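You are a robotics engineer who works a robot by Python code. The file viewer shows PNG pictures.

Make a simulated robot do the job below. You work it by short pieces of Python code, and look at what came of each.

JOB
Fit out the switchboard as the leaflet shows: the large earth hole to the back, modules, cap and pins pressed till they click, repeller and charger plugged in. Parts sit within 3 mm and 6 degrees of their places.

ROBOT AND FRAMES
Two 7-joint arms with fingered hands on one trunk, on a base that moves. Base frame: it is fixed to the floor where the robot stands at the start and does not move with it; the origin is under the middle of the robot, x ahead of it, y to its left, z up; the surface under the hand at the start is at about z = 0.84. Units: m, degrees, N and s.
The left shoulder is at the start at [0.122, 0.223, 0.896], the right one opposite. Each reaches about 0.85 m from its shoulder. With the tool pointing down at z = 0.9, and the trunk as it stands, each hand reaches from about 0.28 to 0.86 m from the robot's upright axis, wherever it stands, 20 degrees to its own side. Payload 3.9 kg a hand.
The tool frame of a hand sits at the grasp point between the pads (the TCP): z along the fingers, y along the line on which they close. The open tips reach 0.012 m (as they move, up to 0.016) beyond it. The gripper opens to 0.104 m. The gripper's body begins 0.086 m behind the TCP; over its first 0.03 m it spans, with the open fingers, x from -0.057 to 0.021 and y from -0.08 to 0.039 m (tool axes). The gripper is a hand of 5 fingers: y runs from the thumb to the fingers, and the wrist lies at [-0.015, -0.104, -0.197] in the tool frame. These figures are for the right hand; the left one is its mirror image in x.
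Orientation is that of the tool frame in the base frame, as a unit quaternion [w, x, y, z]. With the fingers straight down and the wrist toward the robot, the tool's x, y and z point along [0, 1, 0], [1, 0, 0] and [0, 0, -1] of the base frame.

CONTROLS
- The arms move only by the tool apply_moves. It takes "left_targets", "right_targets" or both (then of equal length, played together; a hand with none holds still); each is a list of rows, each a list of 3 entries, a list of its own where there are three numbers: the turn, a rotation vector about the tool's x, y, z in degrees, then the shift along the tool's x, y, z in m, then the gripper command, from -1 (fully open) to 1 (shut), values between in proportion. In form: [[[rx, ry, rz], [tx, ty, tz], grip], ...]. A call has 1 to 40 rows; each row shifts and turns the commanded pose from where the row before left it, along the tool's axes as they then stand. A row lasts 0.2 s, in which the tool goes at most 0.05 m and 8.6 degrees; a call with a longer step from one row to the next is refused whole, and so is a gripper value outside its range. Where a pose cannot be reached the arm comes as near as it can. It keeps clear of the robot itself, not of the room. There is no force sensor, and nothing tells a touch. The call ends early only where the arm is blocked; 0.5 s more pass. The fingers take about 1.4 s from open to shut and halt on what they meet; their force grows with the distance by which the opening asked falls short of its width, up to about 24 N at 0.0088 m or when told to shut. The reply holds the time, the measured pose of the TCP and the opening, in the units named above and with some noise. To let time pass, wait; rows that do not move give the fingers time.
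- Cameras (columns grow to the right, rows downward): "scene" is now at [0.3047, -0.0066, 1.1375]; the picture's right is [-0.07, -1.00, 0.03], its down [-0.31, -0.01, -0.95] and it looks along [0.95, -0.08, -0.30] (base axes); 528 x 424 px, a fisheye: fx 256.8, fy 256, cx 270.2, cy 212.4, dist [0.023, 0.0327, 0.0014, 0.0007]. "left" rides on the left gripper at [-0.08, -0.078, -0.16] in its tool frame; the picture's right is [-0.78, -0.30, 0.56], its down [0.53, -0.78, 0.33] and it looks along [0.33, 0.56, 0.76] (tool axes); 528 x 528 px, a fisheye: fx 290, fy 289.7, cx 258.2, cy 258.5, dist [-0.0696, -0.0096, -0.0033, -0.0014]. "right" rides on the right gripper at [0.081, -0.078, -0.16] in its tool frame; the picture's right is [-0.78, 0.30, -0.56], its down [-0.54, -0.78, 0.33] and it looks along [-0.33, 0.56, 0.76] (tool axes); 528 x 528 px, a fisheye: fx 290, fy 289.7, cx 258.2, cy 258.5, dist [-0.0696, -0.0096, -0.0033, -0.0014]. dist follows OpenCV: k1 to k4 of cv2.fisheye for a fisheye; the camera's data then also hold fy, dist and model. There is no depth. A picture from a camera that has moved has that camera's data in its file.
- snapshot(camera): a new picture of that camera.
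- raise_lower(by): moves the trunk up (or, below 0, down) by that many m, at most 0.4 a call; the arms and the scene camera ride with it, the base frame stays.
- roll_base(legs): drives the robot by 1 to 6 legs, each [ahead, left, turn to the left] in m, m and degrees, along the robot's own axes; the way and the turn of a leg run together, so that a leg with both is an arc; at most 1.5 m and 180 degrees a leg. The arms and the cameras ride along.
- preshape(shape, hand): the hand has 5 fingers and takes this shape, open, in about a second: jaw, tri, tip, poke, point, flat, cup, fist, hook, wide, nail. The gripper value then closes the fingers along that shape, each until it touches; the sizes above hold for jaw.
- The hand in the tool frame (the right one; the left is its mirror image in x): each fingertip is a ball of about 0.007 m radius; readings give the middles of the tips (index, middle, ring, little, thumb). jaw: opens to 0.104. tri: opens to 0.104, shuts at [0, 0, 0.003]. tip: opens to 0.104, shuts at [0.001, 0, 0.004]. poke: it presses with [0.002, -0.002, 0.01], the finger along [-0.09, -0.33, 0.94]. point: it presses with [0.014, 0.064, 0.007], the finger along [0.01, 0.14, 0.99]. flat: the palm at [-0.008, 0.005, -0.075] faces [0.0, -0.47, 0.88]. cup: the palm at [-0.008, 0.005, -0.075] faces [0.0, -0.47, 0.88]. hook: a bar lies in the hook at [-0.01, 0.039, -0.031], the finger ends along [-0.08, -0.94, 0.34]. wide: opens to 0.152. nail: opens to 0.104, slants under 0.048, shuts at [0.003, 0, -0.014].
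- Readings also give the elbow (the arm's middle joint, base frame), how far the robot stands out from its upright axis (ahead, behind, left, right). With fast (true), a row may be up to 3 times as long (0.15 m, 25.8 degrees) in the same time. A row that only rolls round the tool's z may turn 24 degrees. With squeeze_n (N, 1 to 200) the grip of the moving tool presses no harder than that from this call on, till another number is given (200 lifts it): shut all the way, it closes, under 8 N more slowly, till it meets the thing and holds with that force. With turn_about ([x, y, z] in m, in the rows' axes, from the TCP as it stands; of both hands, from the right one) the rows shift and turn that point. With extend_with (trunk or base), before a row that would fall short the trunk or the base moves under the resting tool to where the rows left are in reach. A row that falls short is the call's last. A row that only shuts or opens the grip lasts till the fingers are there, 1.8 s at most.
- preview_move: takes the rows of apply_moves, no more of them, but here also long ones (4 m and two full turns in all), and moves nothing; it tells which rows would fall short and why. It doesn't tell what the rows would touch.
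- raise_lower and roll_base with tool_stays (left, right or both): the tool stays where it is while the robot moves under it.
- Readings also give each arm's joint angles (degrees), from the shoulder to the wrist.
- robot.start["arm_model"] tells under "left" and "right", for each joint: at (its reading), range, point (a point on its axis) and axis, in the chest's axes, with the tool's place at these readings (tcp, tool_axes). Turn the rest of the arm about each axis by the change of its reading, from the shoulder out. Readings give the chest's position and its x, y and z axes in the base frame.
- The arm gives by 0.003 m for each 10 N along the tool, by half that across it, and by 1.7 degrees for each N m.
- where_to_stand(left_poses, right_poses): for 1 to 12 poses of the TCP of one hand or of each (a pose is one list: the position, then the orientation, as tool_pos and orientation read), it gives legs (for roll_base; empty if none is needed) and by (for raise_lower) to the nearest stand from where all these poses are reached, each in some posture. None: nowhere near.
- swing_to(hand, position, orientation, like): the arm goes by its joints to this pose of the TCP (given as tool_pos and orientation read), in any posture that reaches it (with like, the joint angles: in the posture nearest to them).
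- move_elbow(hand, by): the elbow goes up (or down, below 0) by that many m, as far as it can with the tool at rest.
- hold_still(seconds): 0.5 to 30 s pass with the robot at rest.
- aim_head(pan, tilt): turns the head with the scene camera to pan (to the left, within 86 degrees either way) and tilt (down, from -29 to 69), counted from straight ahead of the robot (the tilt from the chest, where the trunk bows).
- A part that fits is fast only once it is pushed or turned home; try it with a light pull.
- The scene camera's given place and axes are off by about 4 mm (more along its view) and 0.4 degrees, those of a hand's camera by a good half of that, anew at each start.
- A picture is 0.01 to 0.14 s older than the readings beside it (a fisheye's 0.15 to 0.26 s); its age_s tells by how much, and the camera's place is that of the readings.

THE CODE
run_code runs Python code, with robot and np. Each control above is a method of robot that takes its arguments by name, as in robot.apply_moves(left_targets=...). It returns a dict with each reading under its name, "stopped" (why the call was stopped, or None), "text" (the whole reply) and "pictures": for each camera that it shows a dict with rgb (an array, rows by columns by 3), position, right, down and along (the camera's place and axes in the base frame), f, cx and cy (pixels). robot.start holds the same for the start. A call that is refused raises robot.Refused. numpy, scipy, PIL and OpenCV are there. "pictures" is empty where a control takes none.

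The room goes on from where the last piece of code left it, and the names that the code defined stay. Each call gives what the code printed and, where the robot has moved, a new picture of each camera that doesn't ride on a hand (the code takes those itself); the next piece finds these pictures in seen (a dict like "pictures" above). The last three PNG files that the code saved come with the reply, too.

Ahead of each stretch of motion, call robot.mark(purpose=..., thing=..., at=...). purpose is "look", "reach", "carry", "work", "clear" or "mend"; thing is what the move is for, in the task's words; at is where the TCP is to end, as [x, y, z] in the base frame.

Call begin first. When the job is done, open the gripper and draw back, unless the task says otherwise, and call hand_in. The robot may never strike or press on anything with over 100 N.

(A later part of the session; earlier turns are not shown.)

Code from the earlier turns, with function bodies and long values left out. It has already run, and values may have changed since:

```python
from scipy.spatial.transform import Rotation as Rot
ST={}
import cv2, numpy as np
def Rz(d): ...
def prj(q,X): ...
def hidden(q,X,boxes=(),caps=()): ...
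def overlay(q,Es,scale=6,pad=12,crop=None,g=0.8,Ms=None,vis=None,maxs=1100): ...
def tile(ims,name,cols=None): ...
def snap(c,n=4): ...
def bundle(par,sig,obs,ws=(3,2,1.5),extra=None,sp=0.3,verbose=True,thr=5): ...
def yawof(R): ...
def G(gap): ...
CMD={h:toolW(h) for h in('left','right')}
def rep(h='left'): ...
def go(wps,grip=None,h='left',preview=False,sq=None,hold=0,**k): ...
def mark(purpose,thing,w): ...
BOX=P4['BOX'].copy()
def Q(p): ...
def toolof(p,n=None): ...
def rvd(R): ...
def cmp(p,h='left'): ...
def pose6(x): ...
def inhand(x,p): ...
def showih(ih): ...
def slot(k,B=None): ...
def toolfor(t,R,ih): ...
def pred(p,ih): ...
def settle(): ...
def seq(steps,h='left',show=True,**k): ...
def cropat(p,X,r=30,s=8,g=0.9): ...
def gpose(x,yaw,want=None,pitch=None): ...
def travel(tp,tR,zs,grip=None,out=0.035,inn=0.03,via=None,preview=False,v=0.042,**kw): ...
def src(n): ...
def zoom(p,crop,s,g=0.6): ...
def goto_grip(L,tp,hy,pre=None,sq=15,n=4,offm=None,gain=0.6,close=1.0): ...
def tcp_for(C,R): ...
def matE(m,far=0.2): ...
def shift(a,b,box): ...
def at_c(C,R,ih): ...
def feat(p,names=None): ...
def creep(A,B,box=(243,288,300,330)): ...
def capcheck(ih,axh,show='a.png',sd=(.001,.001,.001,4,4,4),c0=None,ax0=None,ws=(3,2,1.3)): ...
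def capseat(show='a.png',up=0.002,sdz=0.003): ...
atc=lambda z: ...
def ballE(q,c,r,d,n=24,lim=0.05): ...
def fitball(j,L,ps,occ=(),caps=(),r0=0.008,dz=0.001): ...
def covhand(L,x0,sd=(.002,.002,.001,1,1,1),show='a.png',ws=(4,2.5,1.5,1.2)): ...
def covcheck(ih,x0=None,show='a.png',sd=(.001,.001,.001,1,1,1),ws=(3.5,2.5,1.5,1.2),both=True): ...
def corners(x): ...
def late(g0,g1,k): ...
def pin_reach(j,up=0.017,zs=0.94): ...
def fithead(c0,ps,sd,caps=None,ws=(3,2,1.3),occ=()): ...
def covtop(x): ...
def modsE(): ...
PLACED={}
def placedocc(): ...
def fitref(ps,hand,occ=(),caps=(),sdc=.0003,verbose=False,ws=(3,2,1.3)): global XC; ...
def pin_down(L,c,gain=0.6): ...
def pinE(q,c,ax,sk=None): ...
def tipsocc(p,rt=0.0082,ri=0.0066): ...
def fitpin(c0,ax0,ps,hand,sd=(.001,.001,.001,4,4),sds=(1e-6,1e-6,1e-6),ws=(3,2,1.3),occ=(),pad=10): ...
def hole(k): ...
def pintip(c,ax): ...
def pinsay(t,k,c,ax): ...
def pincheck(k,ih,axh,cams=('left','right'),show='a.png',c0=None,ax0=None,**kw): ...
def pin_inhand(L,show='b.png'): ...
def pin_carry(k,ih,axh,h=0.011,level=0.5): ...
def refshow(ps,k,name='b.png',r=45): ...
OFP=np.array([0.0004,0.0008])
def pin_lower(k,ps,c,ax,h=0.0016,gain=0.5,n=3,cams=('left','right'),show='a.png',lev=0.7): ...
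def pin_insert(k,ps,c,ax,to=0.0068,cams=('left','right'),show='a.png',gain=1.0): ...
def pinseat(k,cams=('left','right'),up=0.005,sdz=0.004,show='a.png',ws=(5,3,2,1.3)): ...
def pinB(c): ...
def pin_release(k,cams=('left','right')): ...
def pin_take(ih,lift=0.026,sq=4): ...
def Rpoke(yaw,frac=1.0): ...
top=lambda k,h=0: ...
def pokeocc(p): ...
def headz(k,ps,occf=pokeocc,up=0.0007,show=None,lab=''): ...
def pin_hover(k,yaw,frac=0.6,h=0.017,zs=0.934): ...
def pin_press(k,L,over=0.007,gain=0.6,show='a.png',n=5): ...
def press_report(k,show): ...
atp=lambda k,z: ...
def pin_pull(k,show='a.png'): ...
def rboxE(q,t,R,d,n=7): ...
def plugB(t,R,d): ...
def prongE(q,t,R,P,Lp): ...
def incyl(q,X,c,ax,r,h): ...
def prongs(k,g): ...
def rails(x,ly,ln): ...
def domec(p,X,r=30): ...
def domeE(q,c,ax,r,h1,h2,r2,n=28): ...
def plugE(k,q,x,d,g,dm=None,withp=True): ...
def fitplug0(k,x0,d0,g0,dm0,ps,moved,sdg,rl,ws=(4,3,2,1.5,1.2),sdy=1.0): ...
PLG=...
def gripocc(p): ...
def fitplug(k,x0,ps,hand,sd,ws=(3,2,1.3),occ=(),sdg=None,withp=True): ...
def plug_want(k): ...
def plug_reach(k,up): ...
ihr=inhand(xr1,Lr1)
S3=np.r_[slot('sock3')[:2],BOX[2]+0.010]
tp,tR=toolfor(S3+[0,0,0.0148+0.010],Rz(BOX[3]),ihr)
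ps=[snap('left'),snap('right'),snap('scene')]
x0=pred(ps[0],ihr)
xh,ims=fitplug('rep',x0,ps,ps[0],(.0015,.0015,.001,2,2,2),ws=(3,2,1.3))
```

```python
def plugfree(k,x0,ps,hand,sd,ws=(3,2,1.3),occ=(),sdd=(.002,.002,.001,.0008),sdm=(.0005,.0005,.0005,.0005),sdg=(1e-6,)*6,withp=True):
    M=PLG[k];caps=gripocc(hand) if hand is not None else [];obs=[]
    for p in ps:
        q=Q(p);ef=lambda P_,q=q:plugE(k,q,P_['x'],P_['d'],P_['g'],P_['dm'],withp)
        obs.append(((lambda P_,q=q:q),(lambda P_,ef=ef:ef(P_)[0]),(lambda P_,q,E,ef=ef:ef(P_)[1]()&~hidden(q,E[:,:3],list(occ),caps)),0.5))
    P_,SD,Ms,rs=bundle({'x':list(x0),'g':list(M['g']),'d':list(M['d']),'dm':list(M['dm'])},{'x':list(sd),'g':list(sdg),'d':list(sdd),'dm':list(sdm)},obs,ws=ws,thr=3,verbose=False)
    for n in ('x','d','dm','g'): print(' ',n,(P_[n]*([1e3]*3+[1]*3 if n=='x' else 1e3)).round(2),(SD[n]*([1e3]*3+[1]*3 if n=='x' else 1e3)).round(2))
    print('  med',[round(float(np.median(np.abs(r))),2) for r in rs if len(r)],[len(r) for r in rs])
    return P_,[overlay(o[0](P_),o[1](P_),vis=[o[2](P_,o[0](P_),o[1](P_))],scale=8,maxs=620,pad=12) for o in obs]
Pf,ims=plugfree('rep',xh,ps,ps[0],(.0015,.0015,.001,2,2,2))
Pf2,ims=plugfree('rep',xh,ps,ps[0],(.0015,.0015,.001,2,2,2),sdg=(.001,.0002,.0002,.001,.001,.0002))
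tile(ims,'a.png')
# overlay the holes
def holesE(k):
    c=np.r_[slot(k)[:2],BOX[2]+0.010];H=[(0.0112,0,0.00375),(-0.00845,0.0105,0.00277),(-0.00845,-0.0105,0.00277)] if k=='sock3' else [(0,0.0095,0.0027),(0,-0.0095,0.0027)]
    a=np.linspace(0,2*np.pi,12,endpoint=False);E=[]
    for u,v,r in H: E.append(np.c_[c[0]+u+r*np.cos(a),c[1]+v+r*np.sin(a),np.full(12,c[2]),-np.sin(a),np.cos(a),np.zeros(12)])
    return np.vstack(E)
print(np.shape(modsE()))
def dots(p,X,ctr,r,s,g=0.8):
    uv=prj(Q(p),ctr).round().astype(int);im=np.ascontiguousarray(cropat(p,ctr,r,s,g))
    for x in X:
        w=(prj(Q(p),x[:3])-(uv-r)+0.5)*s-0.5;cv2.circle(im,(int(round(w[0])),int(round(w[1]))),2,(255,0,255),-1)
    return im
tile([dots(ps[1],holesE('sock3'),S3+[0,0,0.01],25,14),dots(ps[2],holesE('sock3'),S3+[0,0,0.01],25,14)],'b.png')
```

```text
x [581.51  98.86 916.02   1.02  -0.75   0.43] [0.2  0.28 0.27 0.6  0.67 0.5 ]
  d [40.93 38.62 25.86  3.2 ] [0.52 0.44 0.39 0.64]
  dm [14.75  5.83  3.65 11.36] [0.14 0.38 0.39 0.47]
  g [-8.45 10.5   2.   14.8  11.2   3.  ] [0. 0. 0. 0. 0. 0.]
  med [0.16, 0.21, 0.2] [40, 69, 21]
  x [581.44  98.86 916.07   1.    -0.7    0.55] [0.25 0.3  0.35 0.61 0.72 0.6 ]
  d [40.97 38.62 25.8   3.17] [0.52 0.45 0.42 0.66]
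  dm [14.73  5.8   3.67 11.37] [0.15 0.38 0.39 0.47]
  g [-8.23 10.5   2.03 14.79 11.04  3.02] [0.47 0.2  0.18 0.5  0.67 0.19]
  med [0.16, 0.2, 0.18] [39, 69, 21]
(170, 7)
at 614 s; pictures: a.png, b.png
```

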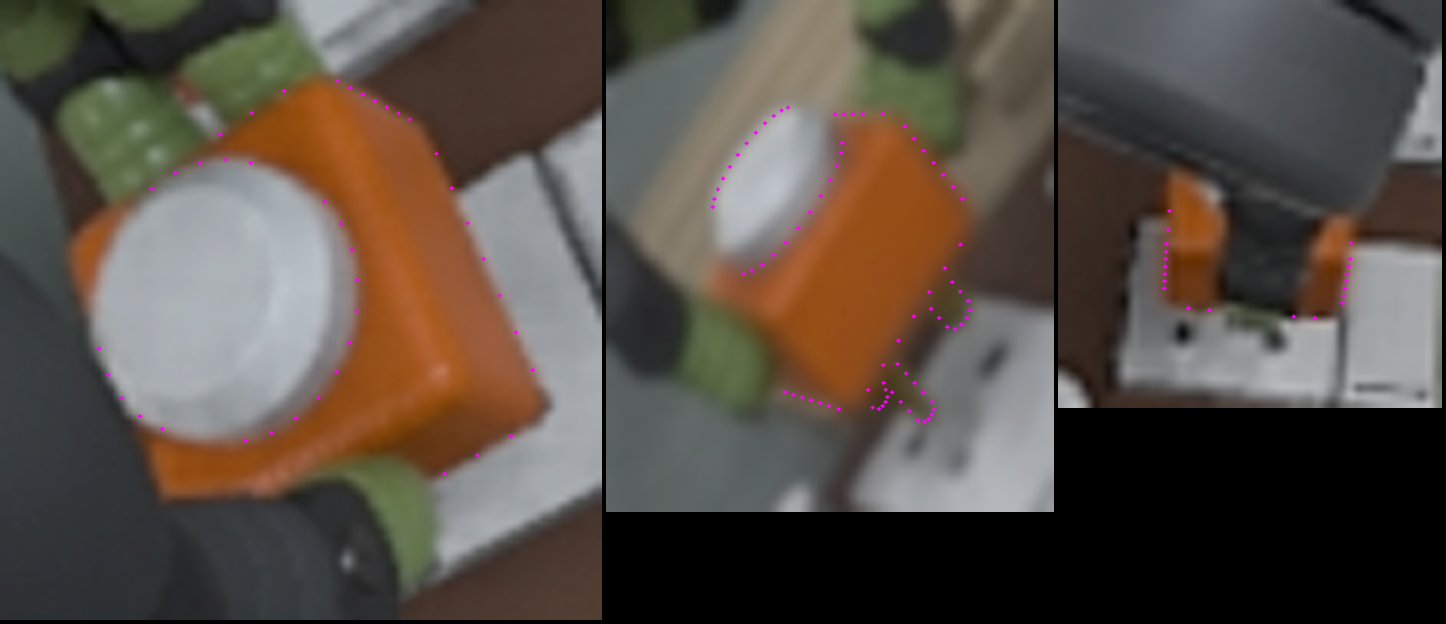

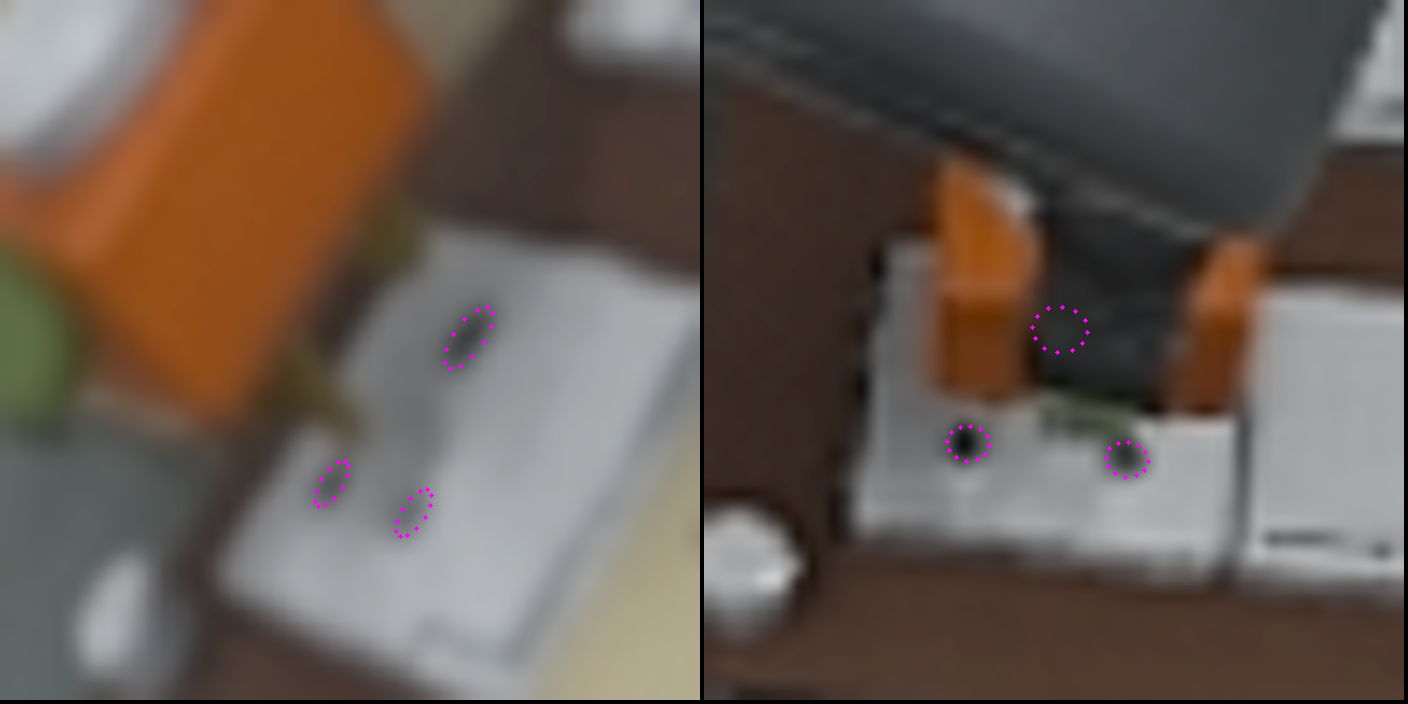

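```python
def sock(k): return np.r_[slot(PLG[k]['slot'])[:2],BOX[2]+0.010]
def plug_look(k,ih,show='a.png',cams=('left','right','scene'),sd=(.001,.001,.0007,1.2,1.2,1.2)):
    ps=[snap(c) for c in cams];x0=pred(ps[0],ih);PLACED[k]=plugB(*pose6(x0),PLG[k]['d'])
    fitref(ps,ps[0],verbose=True);cmp(ps[0]);del PLACED[k]
    x0=pred(ps[0],ih);S=sock(k)
    sb=[(S-[0,0,0.02],np.eye(3),np.array([0.022,0.022,0.0195]))]
    x,ims=fitplug(k,x0,ps,ps[0],sd,ws=(2.5,1.8,1.3),occ=sb+placedocc())
    t,R=pose6(x);tip=t-R[:,2]*PLG[k]['g'][3]
    print('  pred off',((x0[:3]-S)*1e3).round(2),x0[3:].round(2));print('  fit  off',((x[:3]-S)*1e3).round(2),x[3:].round(2),'tips',((tip-S)*1e3).round(2))
    ih2=inhand(x,ps[0]);showih(ih2);tile(ims,show);return ps,x,ih2
def plug_cmd(k,L,x,z,gain=0.5,gr=1.0):
    ih=inhand(x,L);a,Ra=toolof(L);p,R=CMD['left'];t,Rx=pose6(x)
    dR=Rot.from_rotvec(gr*Rot.from_matrix(Rz(BOX[3])@Rx.T).as_rotvec()).as_matrix()
    tip=t-Rx[:,2]*PLG[k]['g'][3];a1=sock(k)+[0,0,z]-dR@(tip-a)
    d=a1-a;off=a-p;d[:2]-=gain*(OFP-off[:2]);d[2]-=gain*(0.0005-off[2]);print('  step mm',(d*1e3).round(2),'deg',rvd(dR).round(2))
    return p+d,dR@R
xh2=(xh+Pf['x'])/2;ihr=inhand(xh2,ps[0])
p1,R1=plug_cmd('rep',ps[0],xh2,0.002)
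seq([(p1,None,3,R1)],show=False);settle();rep()
ps,xh,ihr2=plug_look('rep',ihr)
tile([dots(ps[1],holesE('sock3'),S3+[0,0,0.01],25,14),dots(ps[2],holesE('sock3'),S3+[0,0,0.01],25,14)],'b.png')
```

```text
step mm [-0.59  1.52 -9.35] deg [ 0.43 -0.36 -1.05]
t 615.1 left at [0.5812 0.1018 0.9269] yaw -0.4 | off cmd mm [-0.4 -1.5  1.2] deg [0.19 0.02 0.02] gap 0.0342
  ref pts [172, 197, 146] med [0.15, 0.17, 0.23] cover off [-0.07  0.84] -0.36
  cam-derived tool [0.5813 0.1029 0.9262] off cmd mm [-0.28 -0.47  0.53] deg [0.23 0.14 0.23]
  pred off [-0.54  0.3  16.37] [ 0.3   0.34 -0.15]
  fit  off [-0.66  0.57 16.2 ] [-0.14  0.52 -0.06] tips [-0.64  0.71  1.4 ]
  in hand mm [-0.35 -0.48 20.72] rot deg [-1.01 -0.14 -0.1 ]
at 615 s; pictures: scene, a.png, b.png
```

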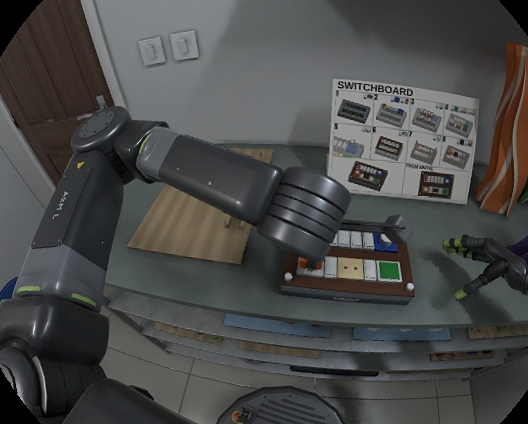

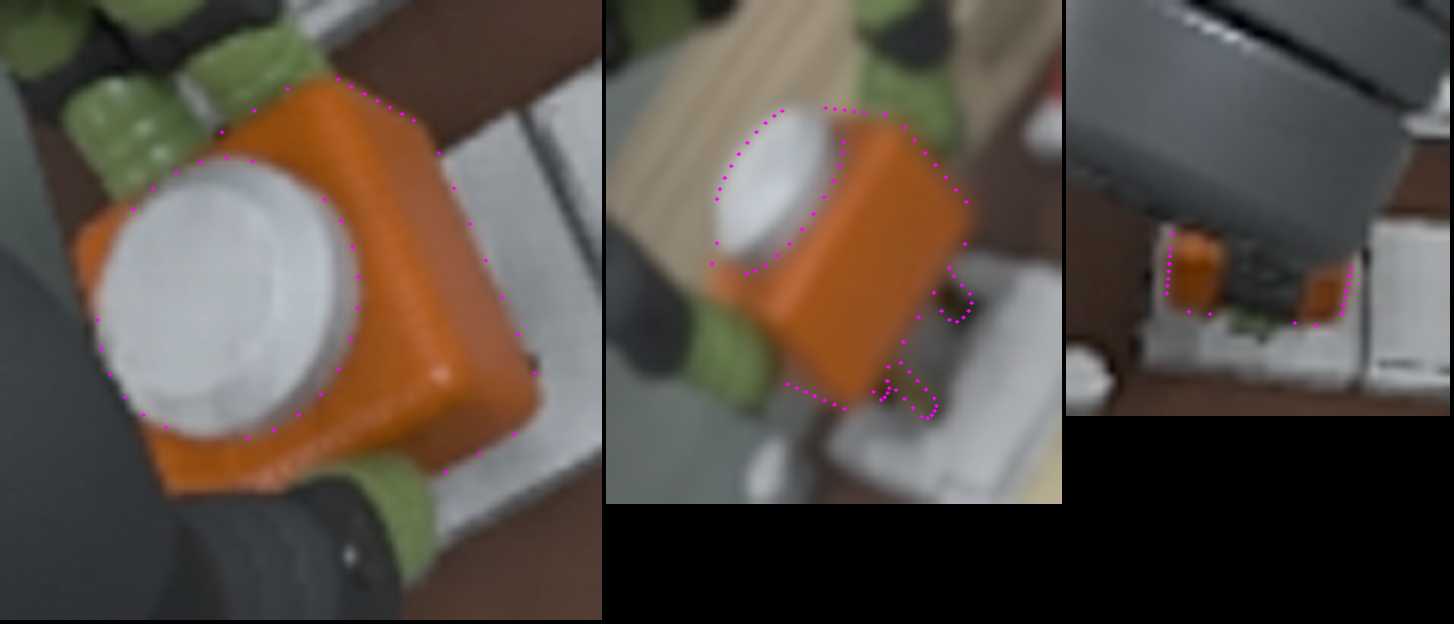

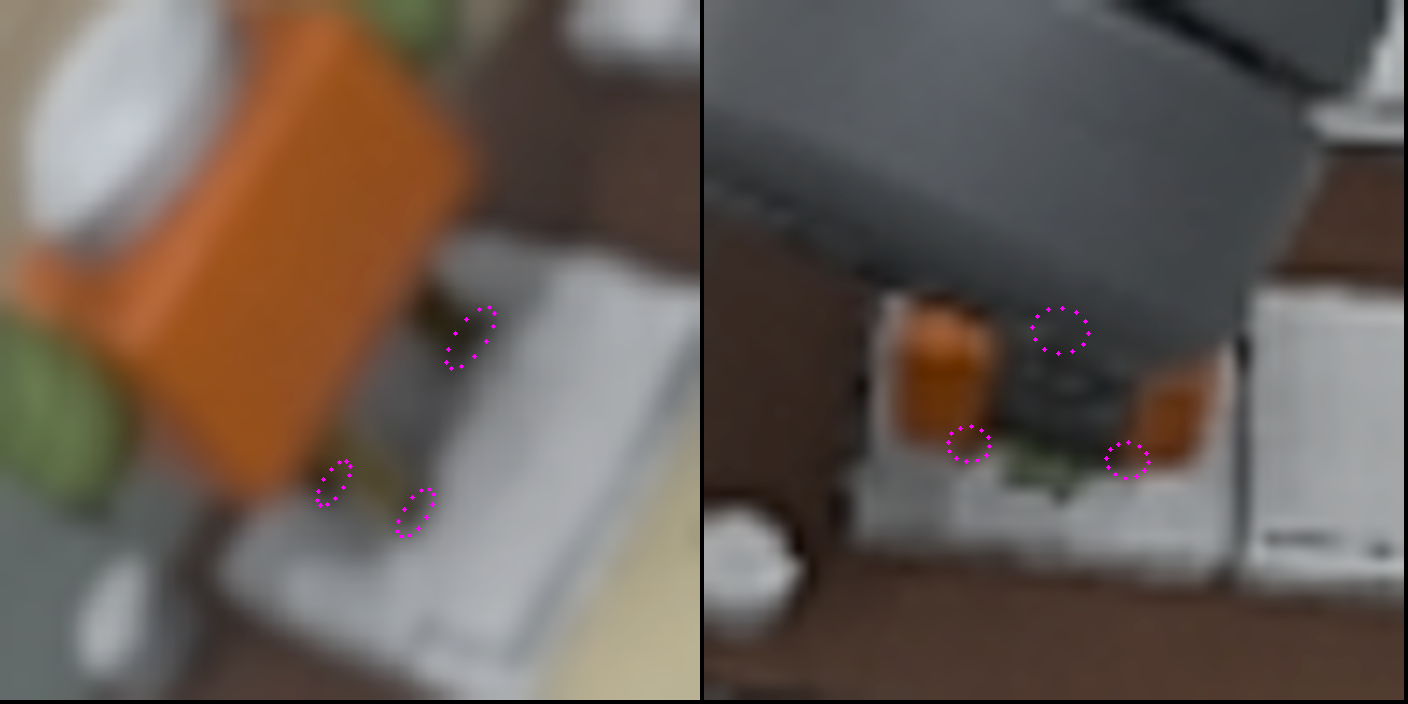

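```python
mark('work','repeller',toolfor(S3,Rz(0),ihr2)[0])
p,R=CMD['left'];ihr=ihr2
seq([(p+[0.0005,-0.0007,-0.0004],None,1),(p+[0.0005,-0.0008,-0.0075],None,3)],show=False);settle();rep()
ps,xh,ihr2=plug_look('rep',ihr)
```

```text
t 616.7 left at [0.5833 0.1013 0.9212] yaw -0.7 | off cmd mm [ 1.2 -1.3  3. ] deg [ 0.19  0.02 -0.2 ] gap 0.0345
  ref pts [168, 194, 130] med [0.15, 0.16, 0.23] cover off [-0.07  0.85] -0.36
  cam-derived tool [0.5822 0.1018 0.9205] off cmd mm [ 0.13 -0.7   2.33] deg [ 0.11  0.09 -0.12]
  pred off [ 0.27 -0.49 10.5 ] [-0.49  0.4  -0.12]
  fit  off [ 0.1  -0.24 10.97] [-1.02 -0.18  0.04] tips [ 0.09 -0.29 -3.83]
  in hand mm [-0.09 -0.66 20.25] rot deg [-0.85 -0.72  0.44]
at 617 s; pictures: scene, a.png
```

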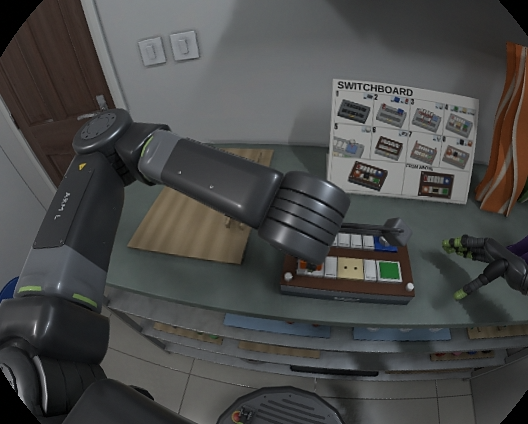

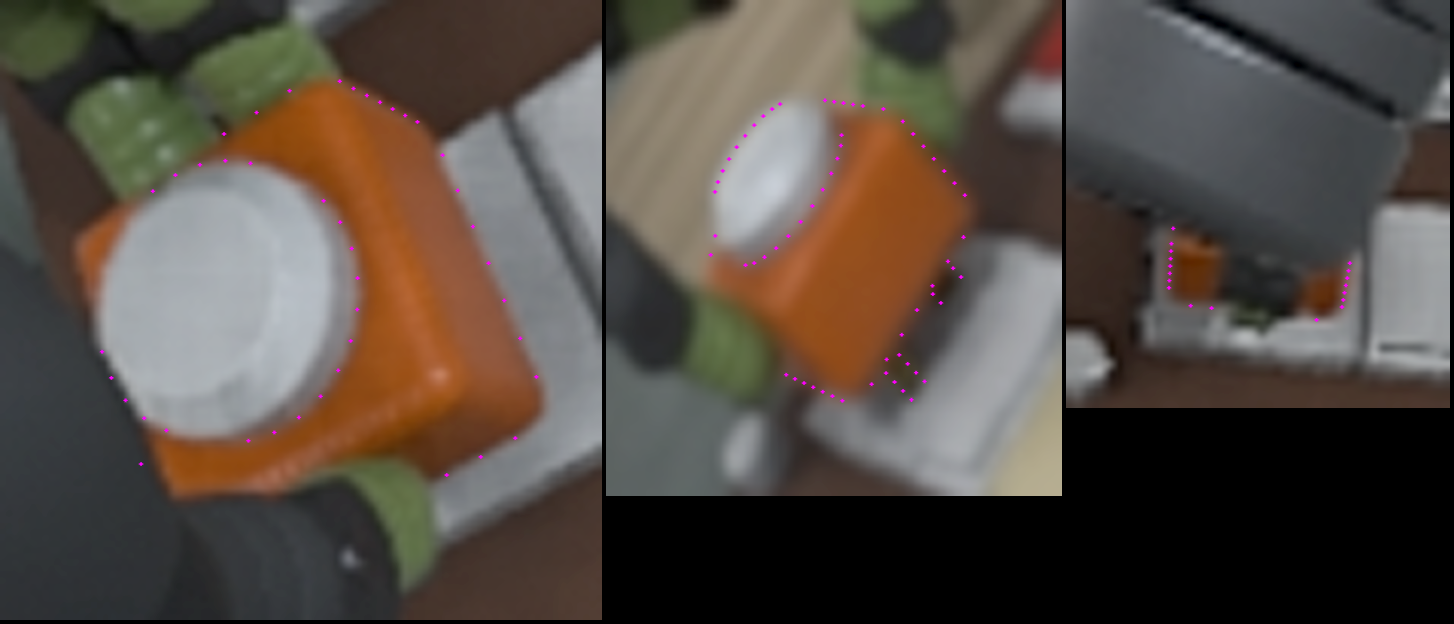

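```python
p,R=CMD['left'];ihr=ihr2
seq([(p+[0,0,-0.0155],None,6)],show=False,squeeze_n=24);settle();rep();print(ST['left_fingertips'])
ps,xh,ihr2=plug_look('rep',ihr,sd=(.001,.001,.002,1.2,1.2,1.2))
tile([cropat(ps[1],S3+[0,0,0.01],30,12),cropat(ps[2],S3+[0,0,0.01],25,14)],'b.png')
```

```text
t 618.7 left at [0.5819 0.1019 0.91  ] yaw -0.8 | off cmd mm [-0.2 -0.6  7.3] deg [-0.11 -0.19 -0.29] gap 0.0353
[[-0.0076, 0.0239, 0.0021], [0.0087, 0.024, 0.0032], [0.025, -0.0032, -0.0645], [0.0368, -0.0047, -0.0711], [-0.0005, -0.0272, 0.0027]]
  ref pts [158, 176, 123] med [0.13, 0.14, 0.22] cover off [-0.07  0.89] -0.38
  cam-derived tool [0.5824 0.1014 0.909 ] off cmd mm [ 0.34 -1.18  6.33] deg [-0.05 -0.2  -0.24]
  pred off [ 0.41 -0.77 -0.54] [-1.14 -0.34 -0.24]
  fit  off [ 0.21 -0.46  0.71] [-1.1   0.22 -0.92] tips [  0.45  -0.4  -14.09]
  in hand mm [ 0.22 -0.87 19.01] rot deg [-1.53 -0.15  0.39]
at 619 s; pictures: scene, a.png, b.png
```

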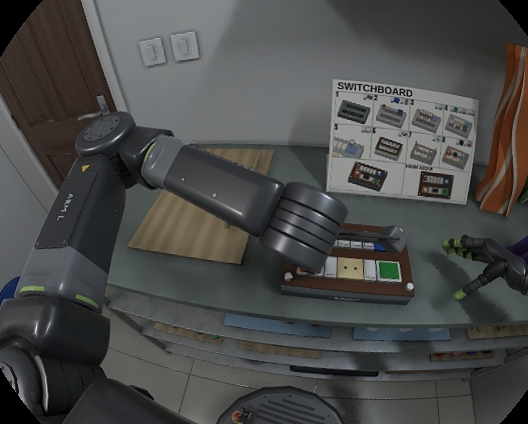

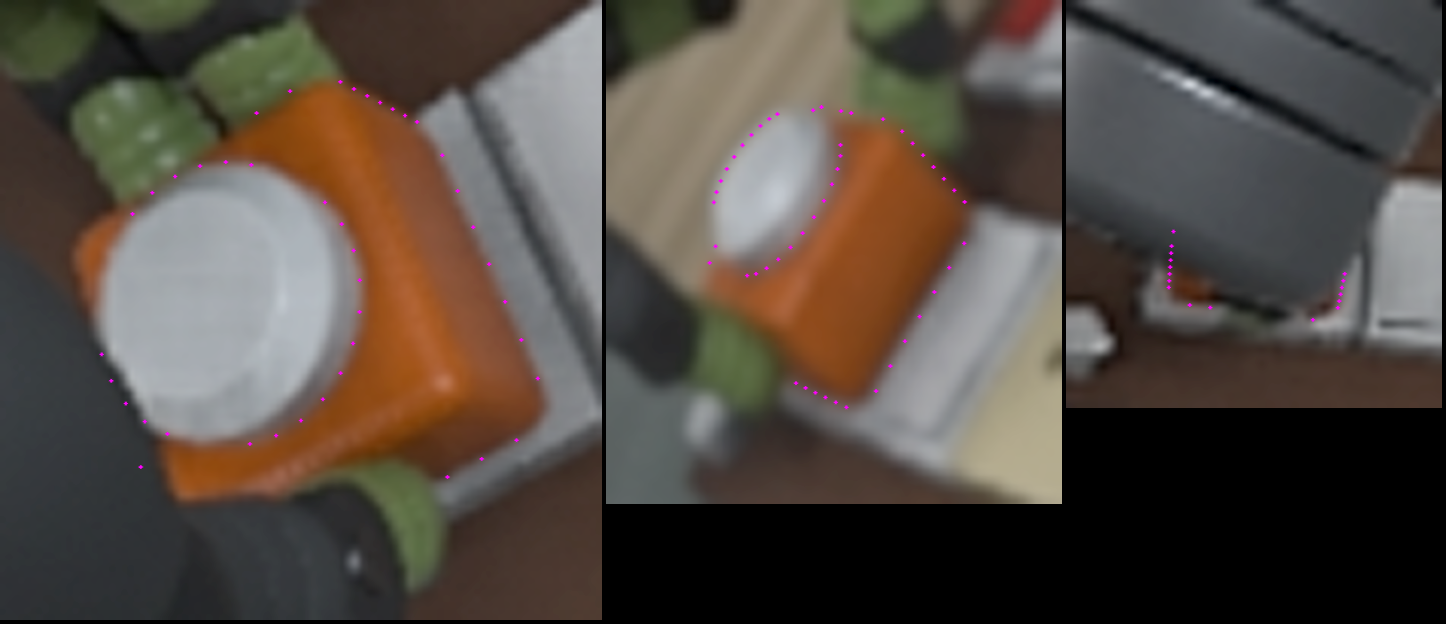

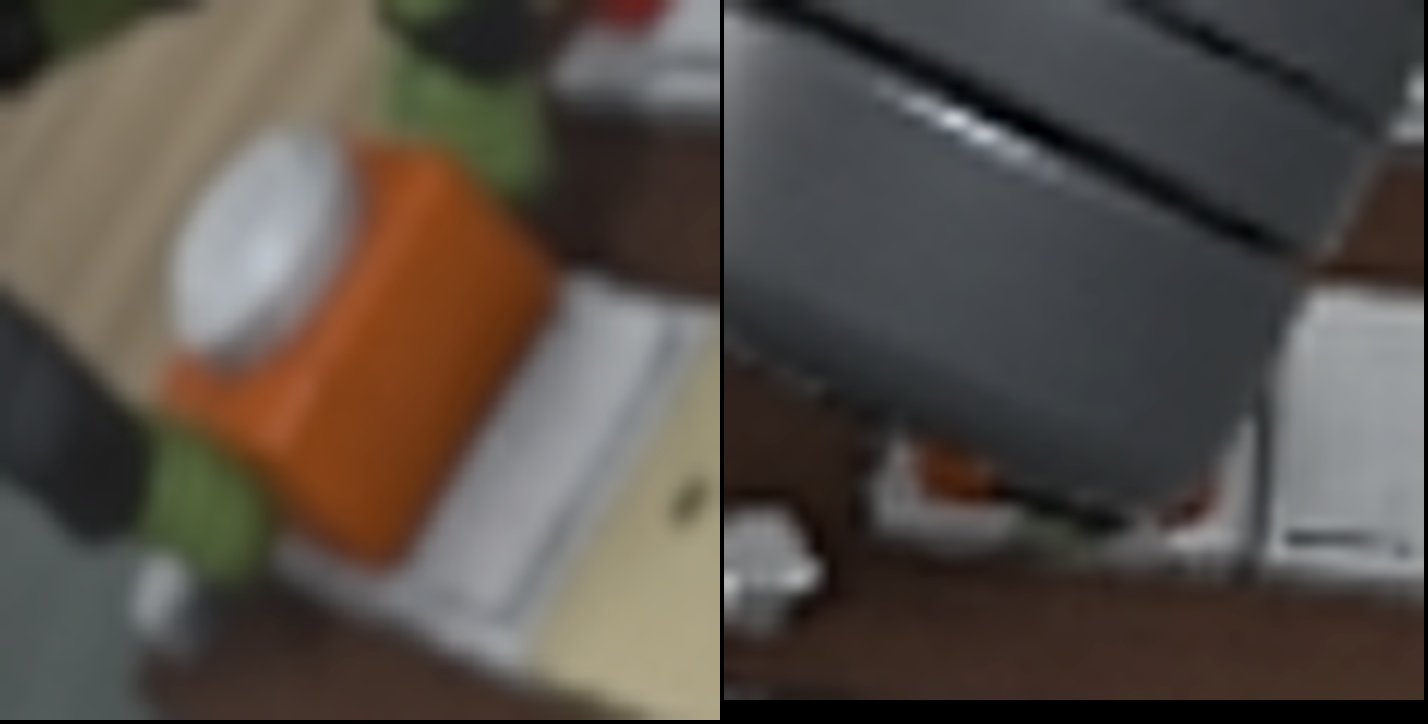

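```python
p,R=CMD['left'];ihr=ihr2;xA=xh.copy();psA=ps
seq([(p+[0,0,-0.0032],None,2)],show=False);settle();rep();print(ST['left_fingertips'])
ps,xh,ihr2=plug_look('rep',ihr,cams=('left','right'),sd=(.001,.001,.002,1.2,1.2,1.2))
xa,_=fitplug('rep',xA,psA[:2],psA[0],(.001,.001,.002,1.2,1.2,1.2),ws=(2.5,1.8,1.3),withp=False);xb,_=fitplug('rep',xA,ps[:2],ps[0],(.001,.001,.002,1.2,1.2,1.2),ws=(2.5,1.8,1.3),withp=False)
print(((xa[:3]-S3)*1e3).round(2),xa[3:].round(2),((xb[:3]-S3)*1e3).round(2),xb[3:].round(2))
tile([cropat(psA[1],S3+[0,0,0.01],30,12),cropat(ps[1],S3+[0,0,0.01],30,12)],'b.png')
```

```text
t 619.9 left at [0.5813 0.1019 0.9096] yaw -0.6 | off cmd mm [-0.8 -0.7 10.1] deg [-0.09 -0.35 -0.14] gap 0.0353
[[-0.0076, 0.0239, 0.0021], [0.0087, 0.024, 0.0032], [0.025, -0.0032, -0.0645], [0.0368, -0.0047, -0.0711], [-0.0002, -0.0259, 0.0019]]
  ref pts [155, 179] med [0.15, 0.15] cover off [-0.07  0.9 ] -0.39
  cam-derived tool [0.5821 0.1016 0.9085] off cmd mm [ 0.05 -0.95  9.02] deg [-0.17 -0.36 -0.17]
  pred off [-0.02 -0.27  0.2 ] [-1.03  0.11 -1.09]
  fit  off [ 0.28 -0.29  0.5 ] [-0.83 -0.27 -0.89] tips [  0.51  -0.36 -14.29]
  in hand mm [ 0.22 -0.57 18.7 ] rot deg [-1.34 -0.53  0.19]
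[ 0.19 -0.45  0.76] [-0.91  0.34 -0.98] [ 0.28 -0.29  0.51] [-0.86 -0.26 -0.89]
at 620 s; pictures: scene, a.png, b.png
```

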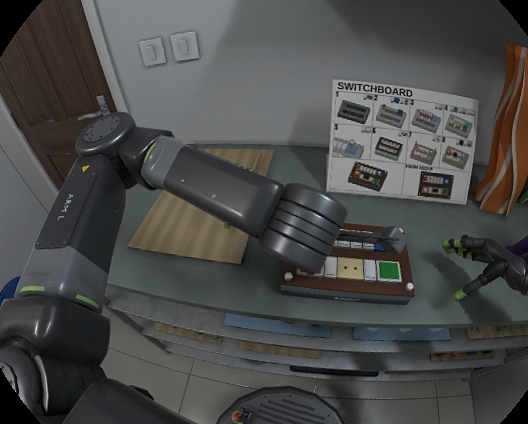

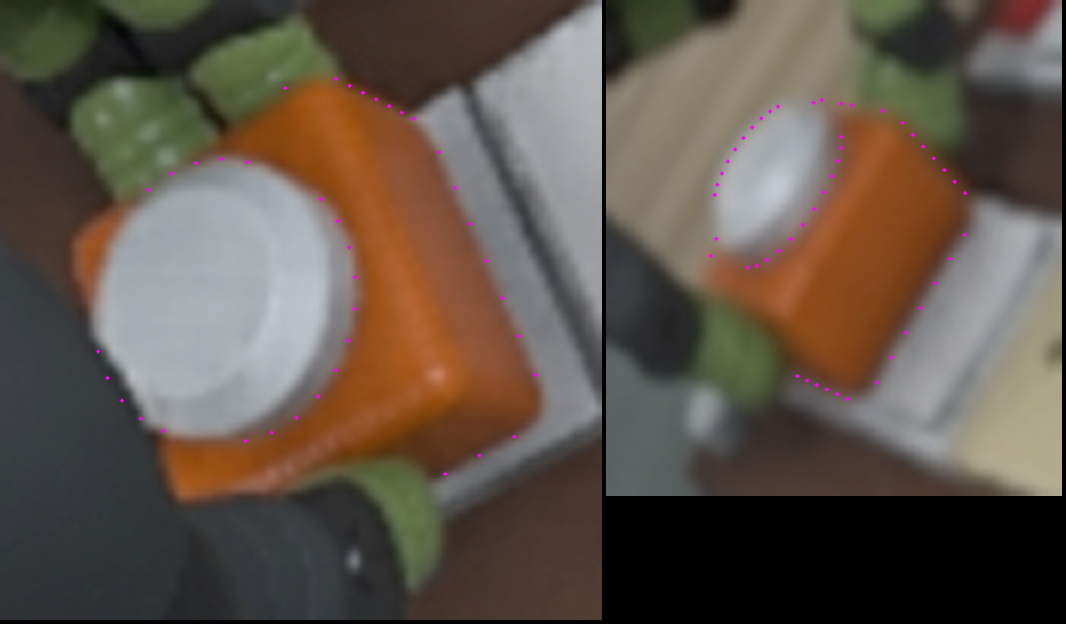

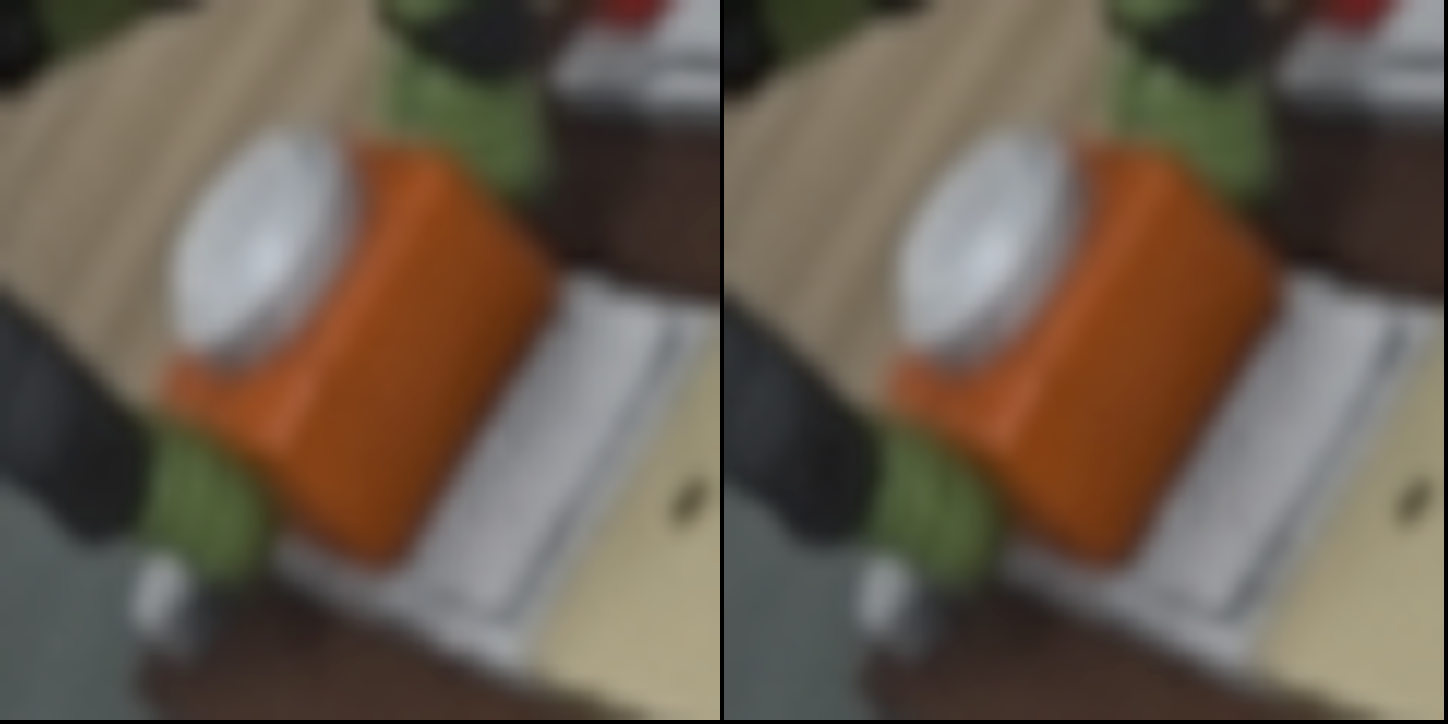

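```python
p,R=CMD['left'];print(p);xB=xb.copy();psB=ps
seq([(np.r_[p[:2],0.9113],None,4)],show=False);settle();rep();print(ST['left_fingertips'])
ps,xh,ihr2=plug_look('rep',ihr2,cams=('left','right'),sd=(.001,.001,.002,1.2,1.2,1.2))
xb,_=fitplug('rep',xA,ps[:2],ps[0],(.001,.001,.002,1.2,1.2,1.2),ws=(2.5,1.8,1.3),withp=False)
print(((xb[:3]-S3)*1e3).round(2),xb[3:].round(2))
tile([cropat(psB[1],S3+[0,0,0.01],30,12),cropat(ps[1],S3+[0,0,0.01],30,12)],'b.png')
```

```text
[0.5821 0.1025 0.8995]
t 621.5 left at [0.582  0.1027 0.9107] yaw -0.9 | off cmd mm [-0.1  0.1 -0.6] deg [ 0.32  0.2  -0.46] gap 0.0344
[[-0.0089, 0.0243, 0.0029], [0.0087, 0.024, 0.0032], [0.025, -0.0032, -0.0645], [0.0368, -0.0047, -0.0711], [-0.0005, -0.0265, 0.0032]]
  ref pts [156, 178] med [0.14, 0.2] cover off [-0.1   0.83] -0.38
  cam-derived tool [0.5822 0.1021 0.91  ] off cmd mm [ 0.08 -0.41 -1.35] deg [ 0.17  0.2  -0.35]
  pred off [0.13 0.37 1.98] [-1.01  0.06 -0.33]
  fit  off [ 0.07 -0.34  0.68] [-0.78 -0.03 -0.76] tips [  0.27  -0.35 -14.11]
  in hand mm [-0.51 -0.59 19.99] rot deg [-1.77 -0.63 -0.04]
[ 0.14 -0.37  0.68] [-0.88 -0.1  -0.94]
at 622 s; pictures: scene, a.png, b.png
```

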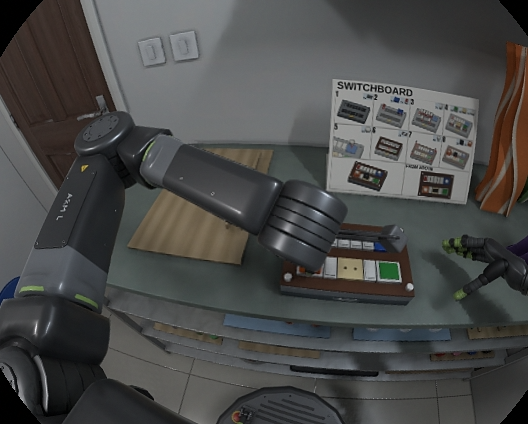

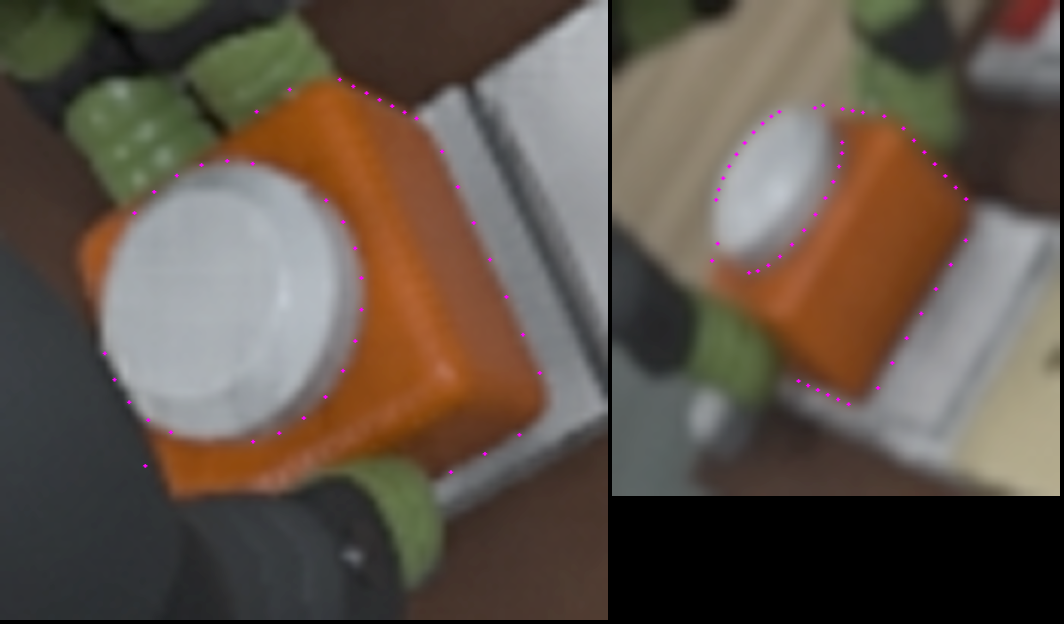

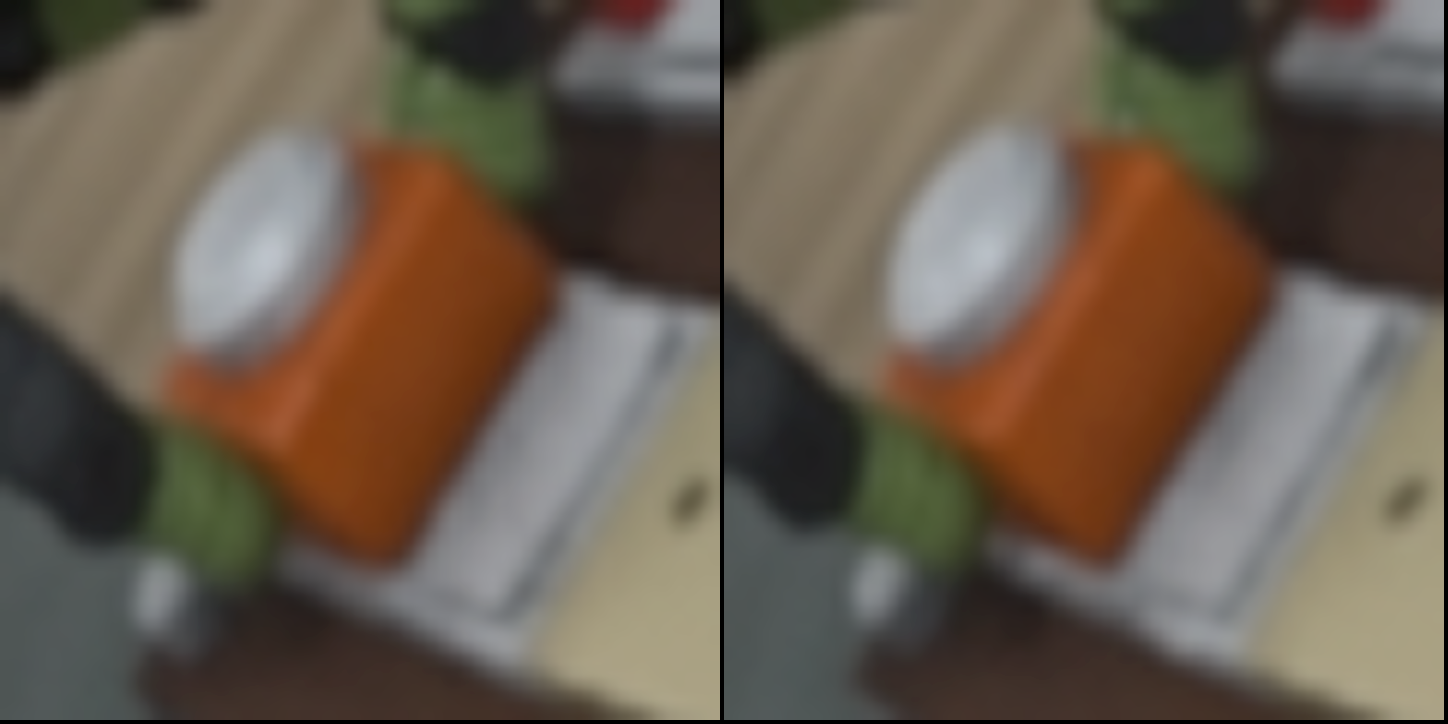

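```python
XREP=xb.copy();PLACED['rep']=plugB(*pose6(XREP),PLG['rep']['d']+[0,0,0.009,0])
p,R=CMD['left'];mark('clear','repeller',p+[0,0,0.04])
seq([(p-[0,0,0.0015],None,1),(None,G(0.053),1)],show=False,squeeze_n=200);rep();print(ST['left_fingertips'])
M=PLG['chg'];tp,tR=gpose(M['x'],M['x'][3],plug_want('chg'));mark('reach','charger',tp)
print(go([(CMD['left'][0]+[0,0,0.06],R),((CMD['left'][0]+tp)/2+[0,0,0.07],tR),(tp+[0,0,0.06],tR),(tp+[0,0,0.028],tR)],preview=True,v=0.042,rnd=0.025)[:300])
```

```text
t 623.8 left at [0.5818 0.1049 0.9081] yaw -0.8 | off cmd mm [-0.3  2.4 -1.7] deg [ 0.28 -0.05 -0.3 ] gap 0.0524
[[-0.0084, 0.0325, 0.004], [0.0077, 0.0337, 0.0037], [0.0249, -0.0076, -0.055], [0.0357, -0.0081, -0.0617], [-0.0002, -0.034, 0.0021]]
every row is in reach
left fingertips at the last pose, as now bent (base frame): [[0.917, 0.062, 0.918], [0.921, 0.078, 0.918], [0.888, 0.105, 0.978], [0.89, 0.116, 0.985], [0.854, 0.088, 0.92]]
at 624 s; pictures: scene
```

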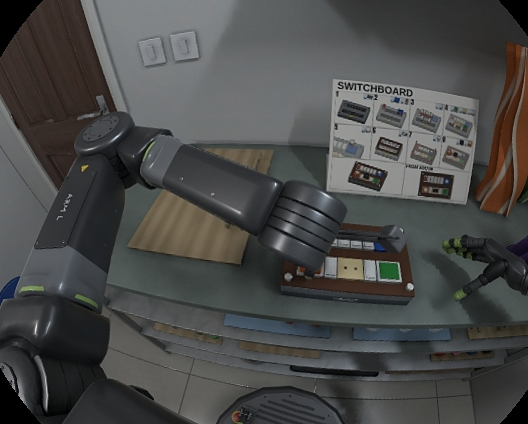

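```python
travel(tp+[0,0,0.028],tR,0.96,out=0.06,inn=0.02);settle();rep();print(ST['left_fingertips'])
Lc0=snap('left');cmp(Lc0);xc,ims=fitplug('chg',M['x'],[Lc0],Lc0,(.002,.002,.0005,1.5,.01,.01),ws=(4,3,2,1.3),occ=rails(M['x'],*M['rl']))
print('  moved from the earlier fit by',((xc-M['x'])[:3]*1e3).round(1),round(xc[3]-M['x'][3],1));tile(ims+[zoom(Lc0,(180,210,370,400),4,0.6)],'a.png')
Rr=snap('right');S_=snap('scene');fitref([Rr,S_],None,verbose=True)
xx,ims=fitplug('rep',XREP,[Rr,S_],None,(.001,.001,.001,1.5,1,1),ws=(2.5,1.8,1.3),withp=False);print(((xx[:3]-S3)*1e3).round(2),xx[3:].round(2));tile(ims,'b.png')
```

```text
t 627.5 left at [0.8328 0.314  0.9206] yaw 0.4 | off cmd mm [-0.9  0.2 -1.8] deg [-0.03 -0.03 -0.13] gap 0.0524
t 628.0 left at [0.8324 0.3142 0.9207] yaw 0.4 | off cmd mm [-1.2  0.4 -1.7] deg [-0.03 -0.03 -0.13] gap 0.0524
[[-0.0084, 0.0325, 0.004], [0.0077, 0.0337, 0.0037], [0.0249, -0.0076, -0.055], [0.0357, -0.0081, -0.0617], [-0.0002, -0.034, 0.0021]]
  cam-derived tool [0.8318 0.3135 0.9214] off cmd mm [-1.86 -0.26 -0.94] deg [-0.   -0.01 -0.11]
  moved from the earlier fit by [-0.5 -0.6  0.3] 0.3
  ref pts [177, 187] med [0.19, 0.18] cover off [-0.08  0.71] -0.4
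[0.11 0.2  0.42] [-0.73 -0.13 -0.51]
at 628 s; pictures: scene, a.png, b.png
```

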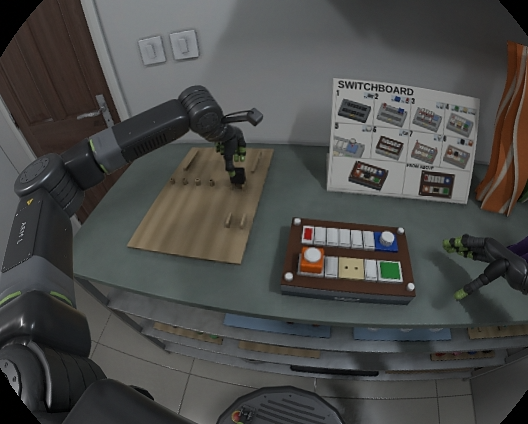

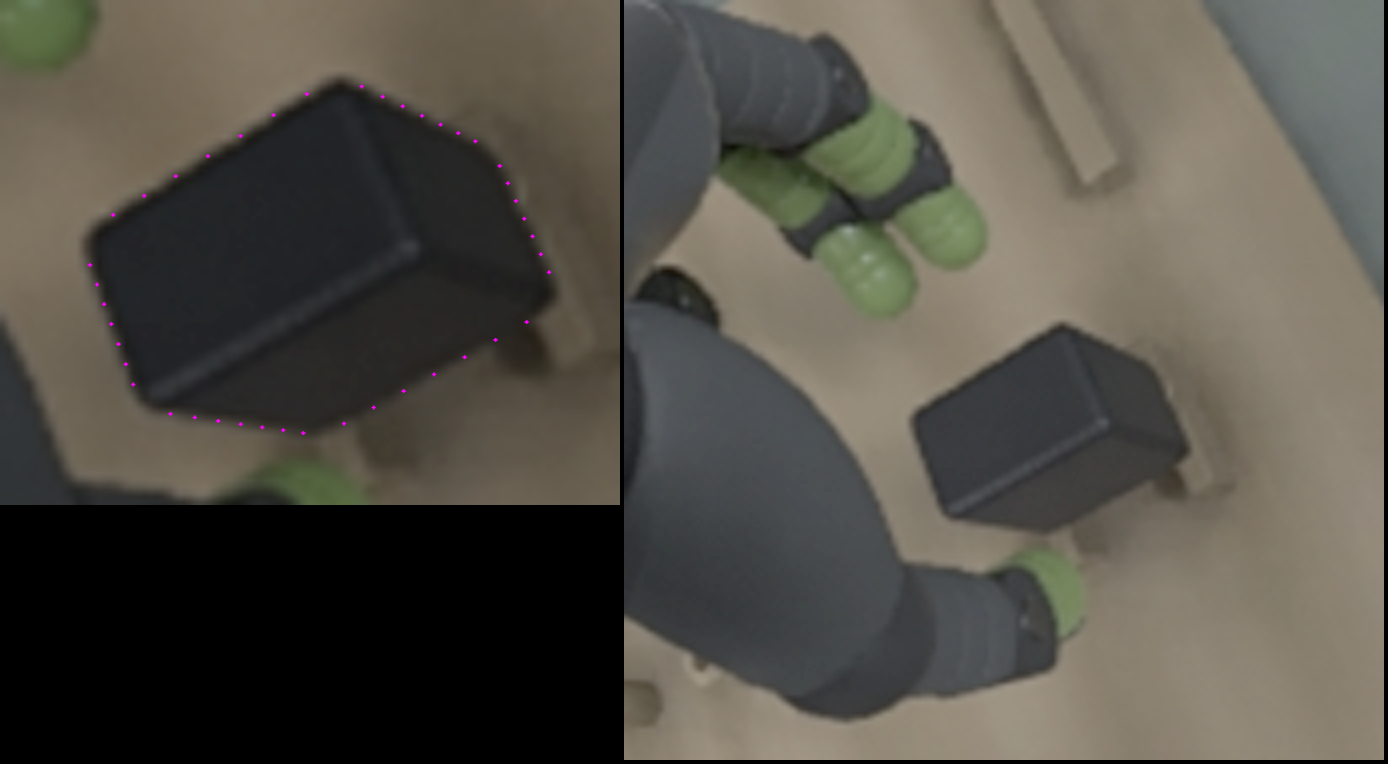

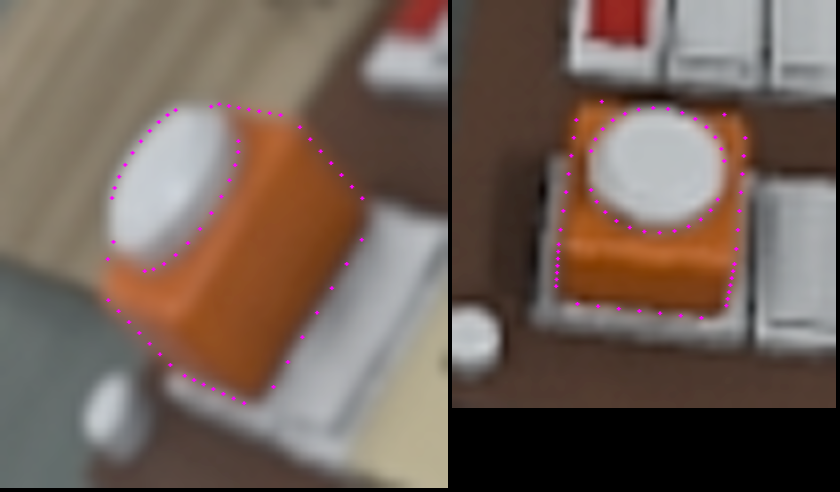

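```python
PLG['chg']['grip']=0.019
tp,tR=gpose(xc,xc[3],plug_want('chg'));mark('reach','charger',tp);print(tp)
goto_grip(Lc0,tp,xc[3],pre=G(0.038),sq=20,n=5)
print(ST['left_fingertips'])
Lc1=snap('left');cmp(Lc1)
xc1,ims=fitplug('chg',xc,[Lc1],Lc1,(.002,.002,.0007,2.5,1.5,1.5),ws=(4,3,2,1.3),occ=rails(xc,*PLG['chg']['rl']))
print(xc1,((xc1-xc)[:3]*1e3).round(2));ihc=inhand(xc1,Lc1);showih(ihc)
tile(ims+[zoom(Lc1,(180,210,370,400),4,0.6)],'a.png')
```

```text
[0.833  0.3131 0.8877]
  descent mm [ -0.3  -0.6 -34.6] 0.4
t 631.6 left at [0.8323 0.3123 0.8868] yaw 0.4 | off cmd mm [-1.1 -0.9 -0.9] deg [-0.03 -0.03 -0.51] gap 0.0188
[[-0.0082, 0.0158, 0.0045], [0.0088, 0.0158, 0.0027], [0.0255, -0.0058, -0.0647], [0.036, -0.0072, -0.0699], [-0.0002, -0.0181, 0.0027]]
  cam-derived tool [0.834  0.3127 0.8867] off cmd mm [ 0.61 -0.45 -1.08] deg [-0.03 -0.06 -0.5 ]
[0.8327 0.3155 0.8652 0.8865 0.978  1.0138] [0.3  2.   0.16]
  in hand mm [ 2.81 -0.73 21.46] rot deg [-0.44  1.01 -0.51]
at 632 s; pictures: scene, a.png
```

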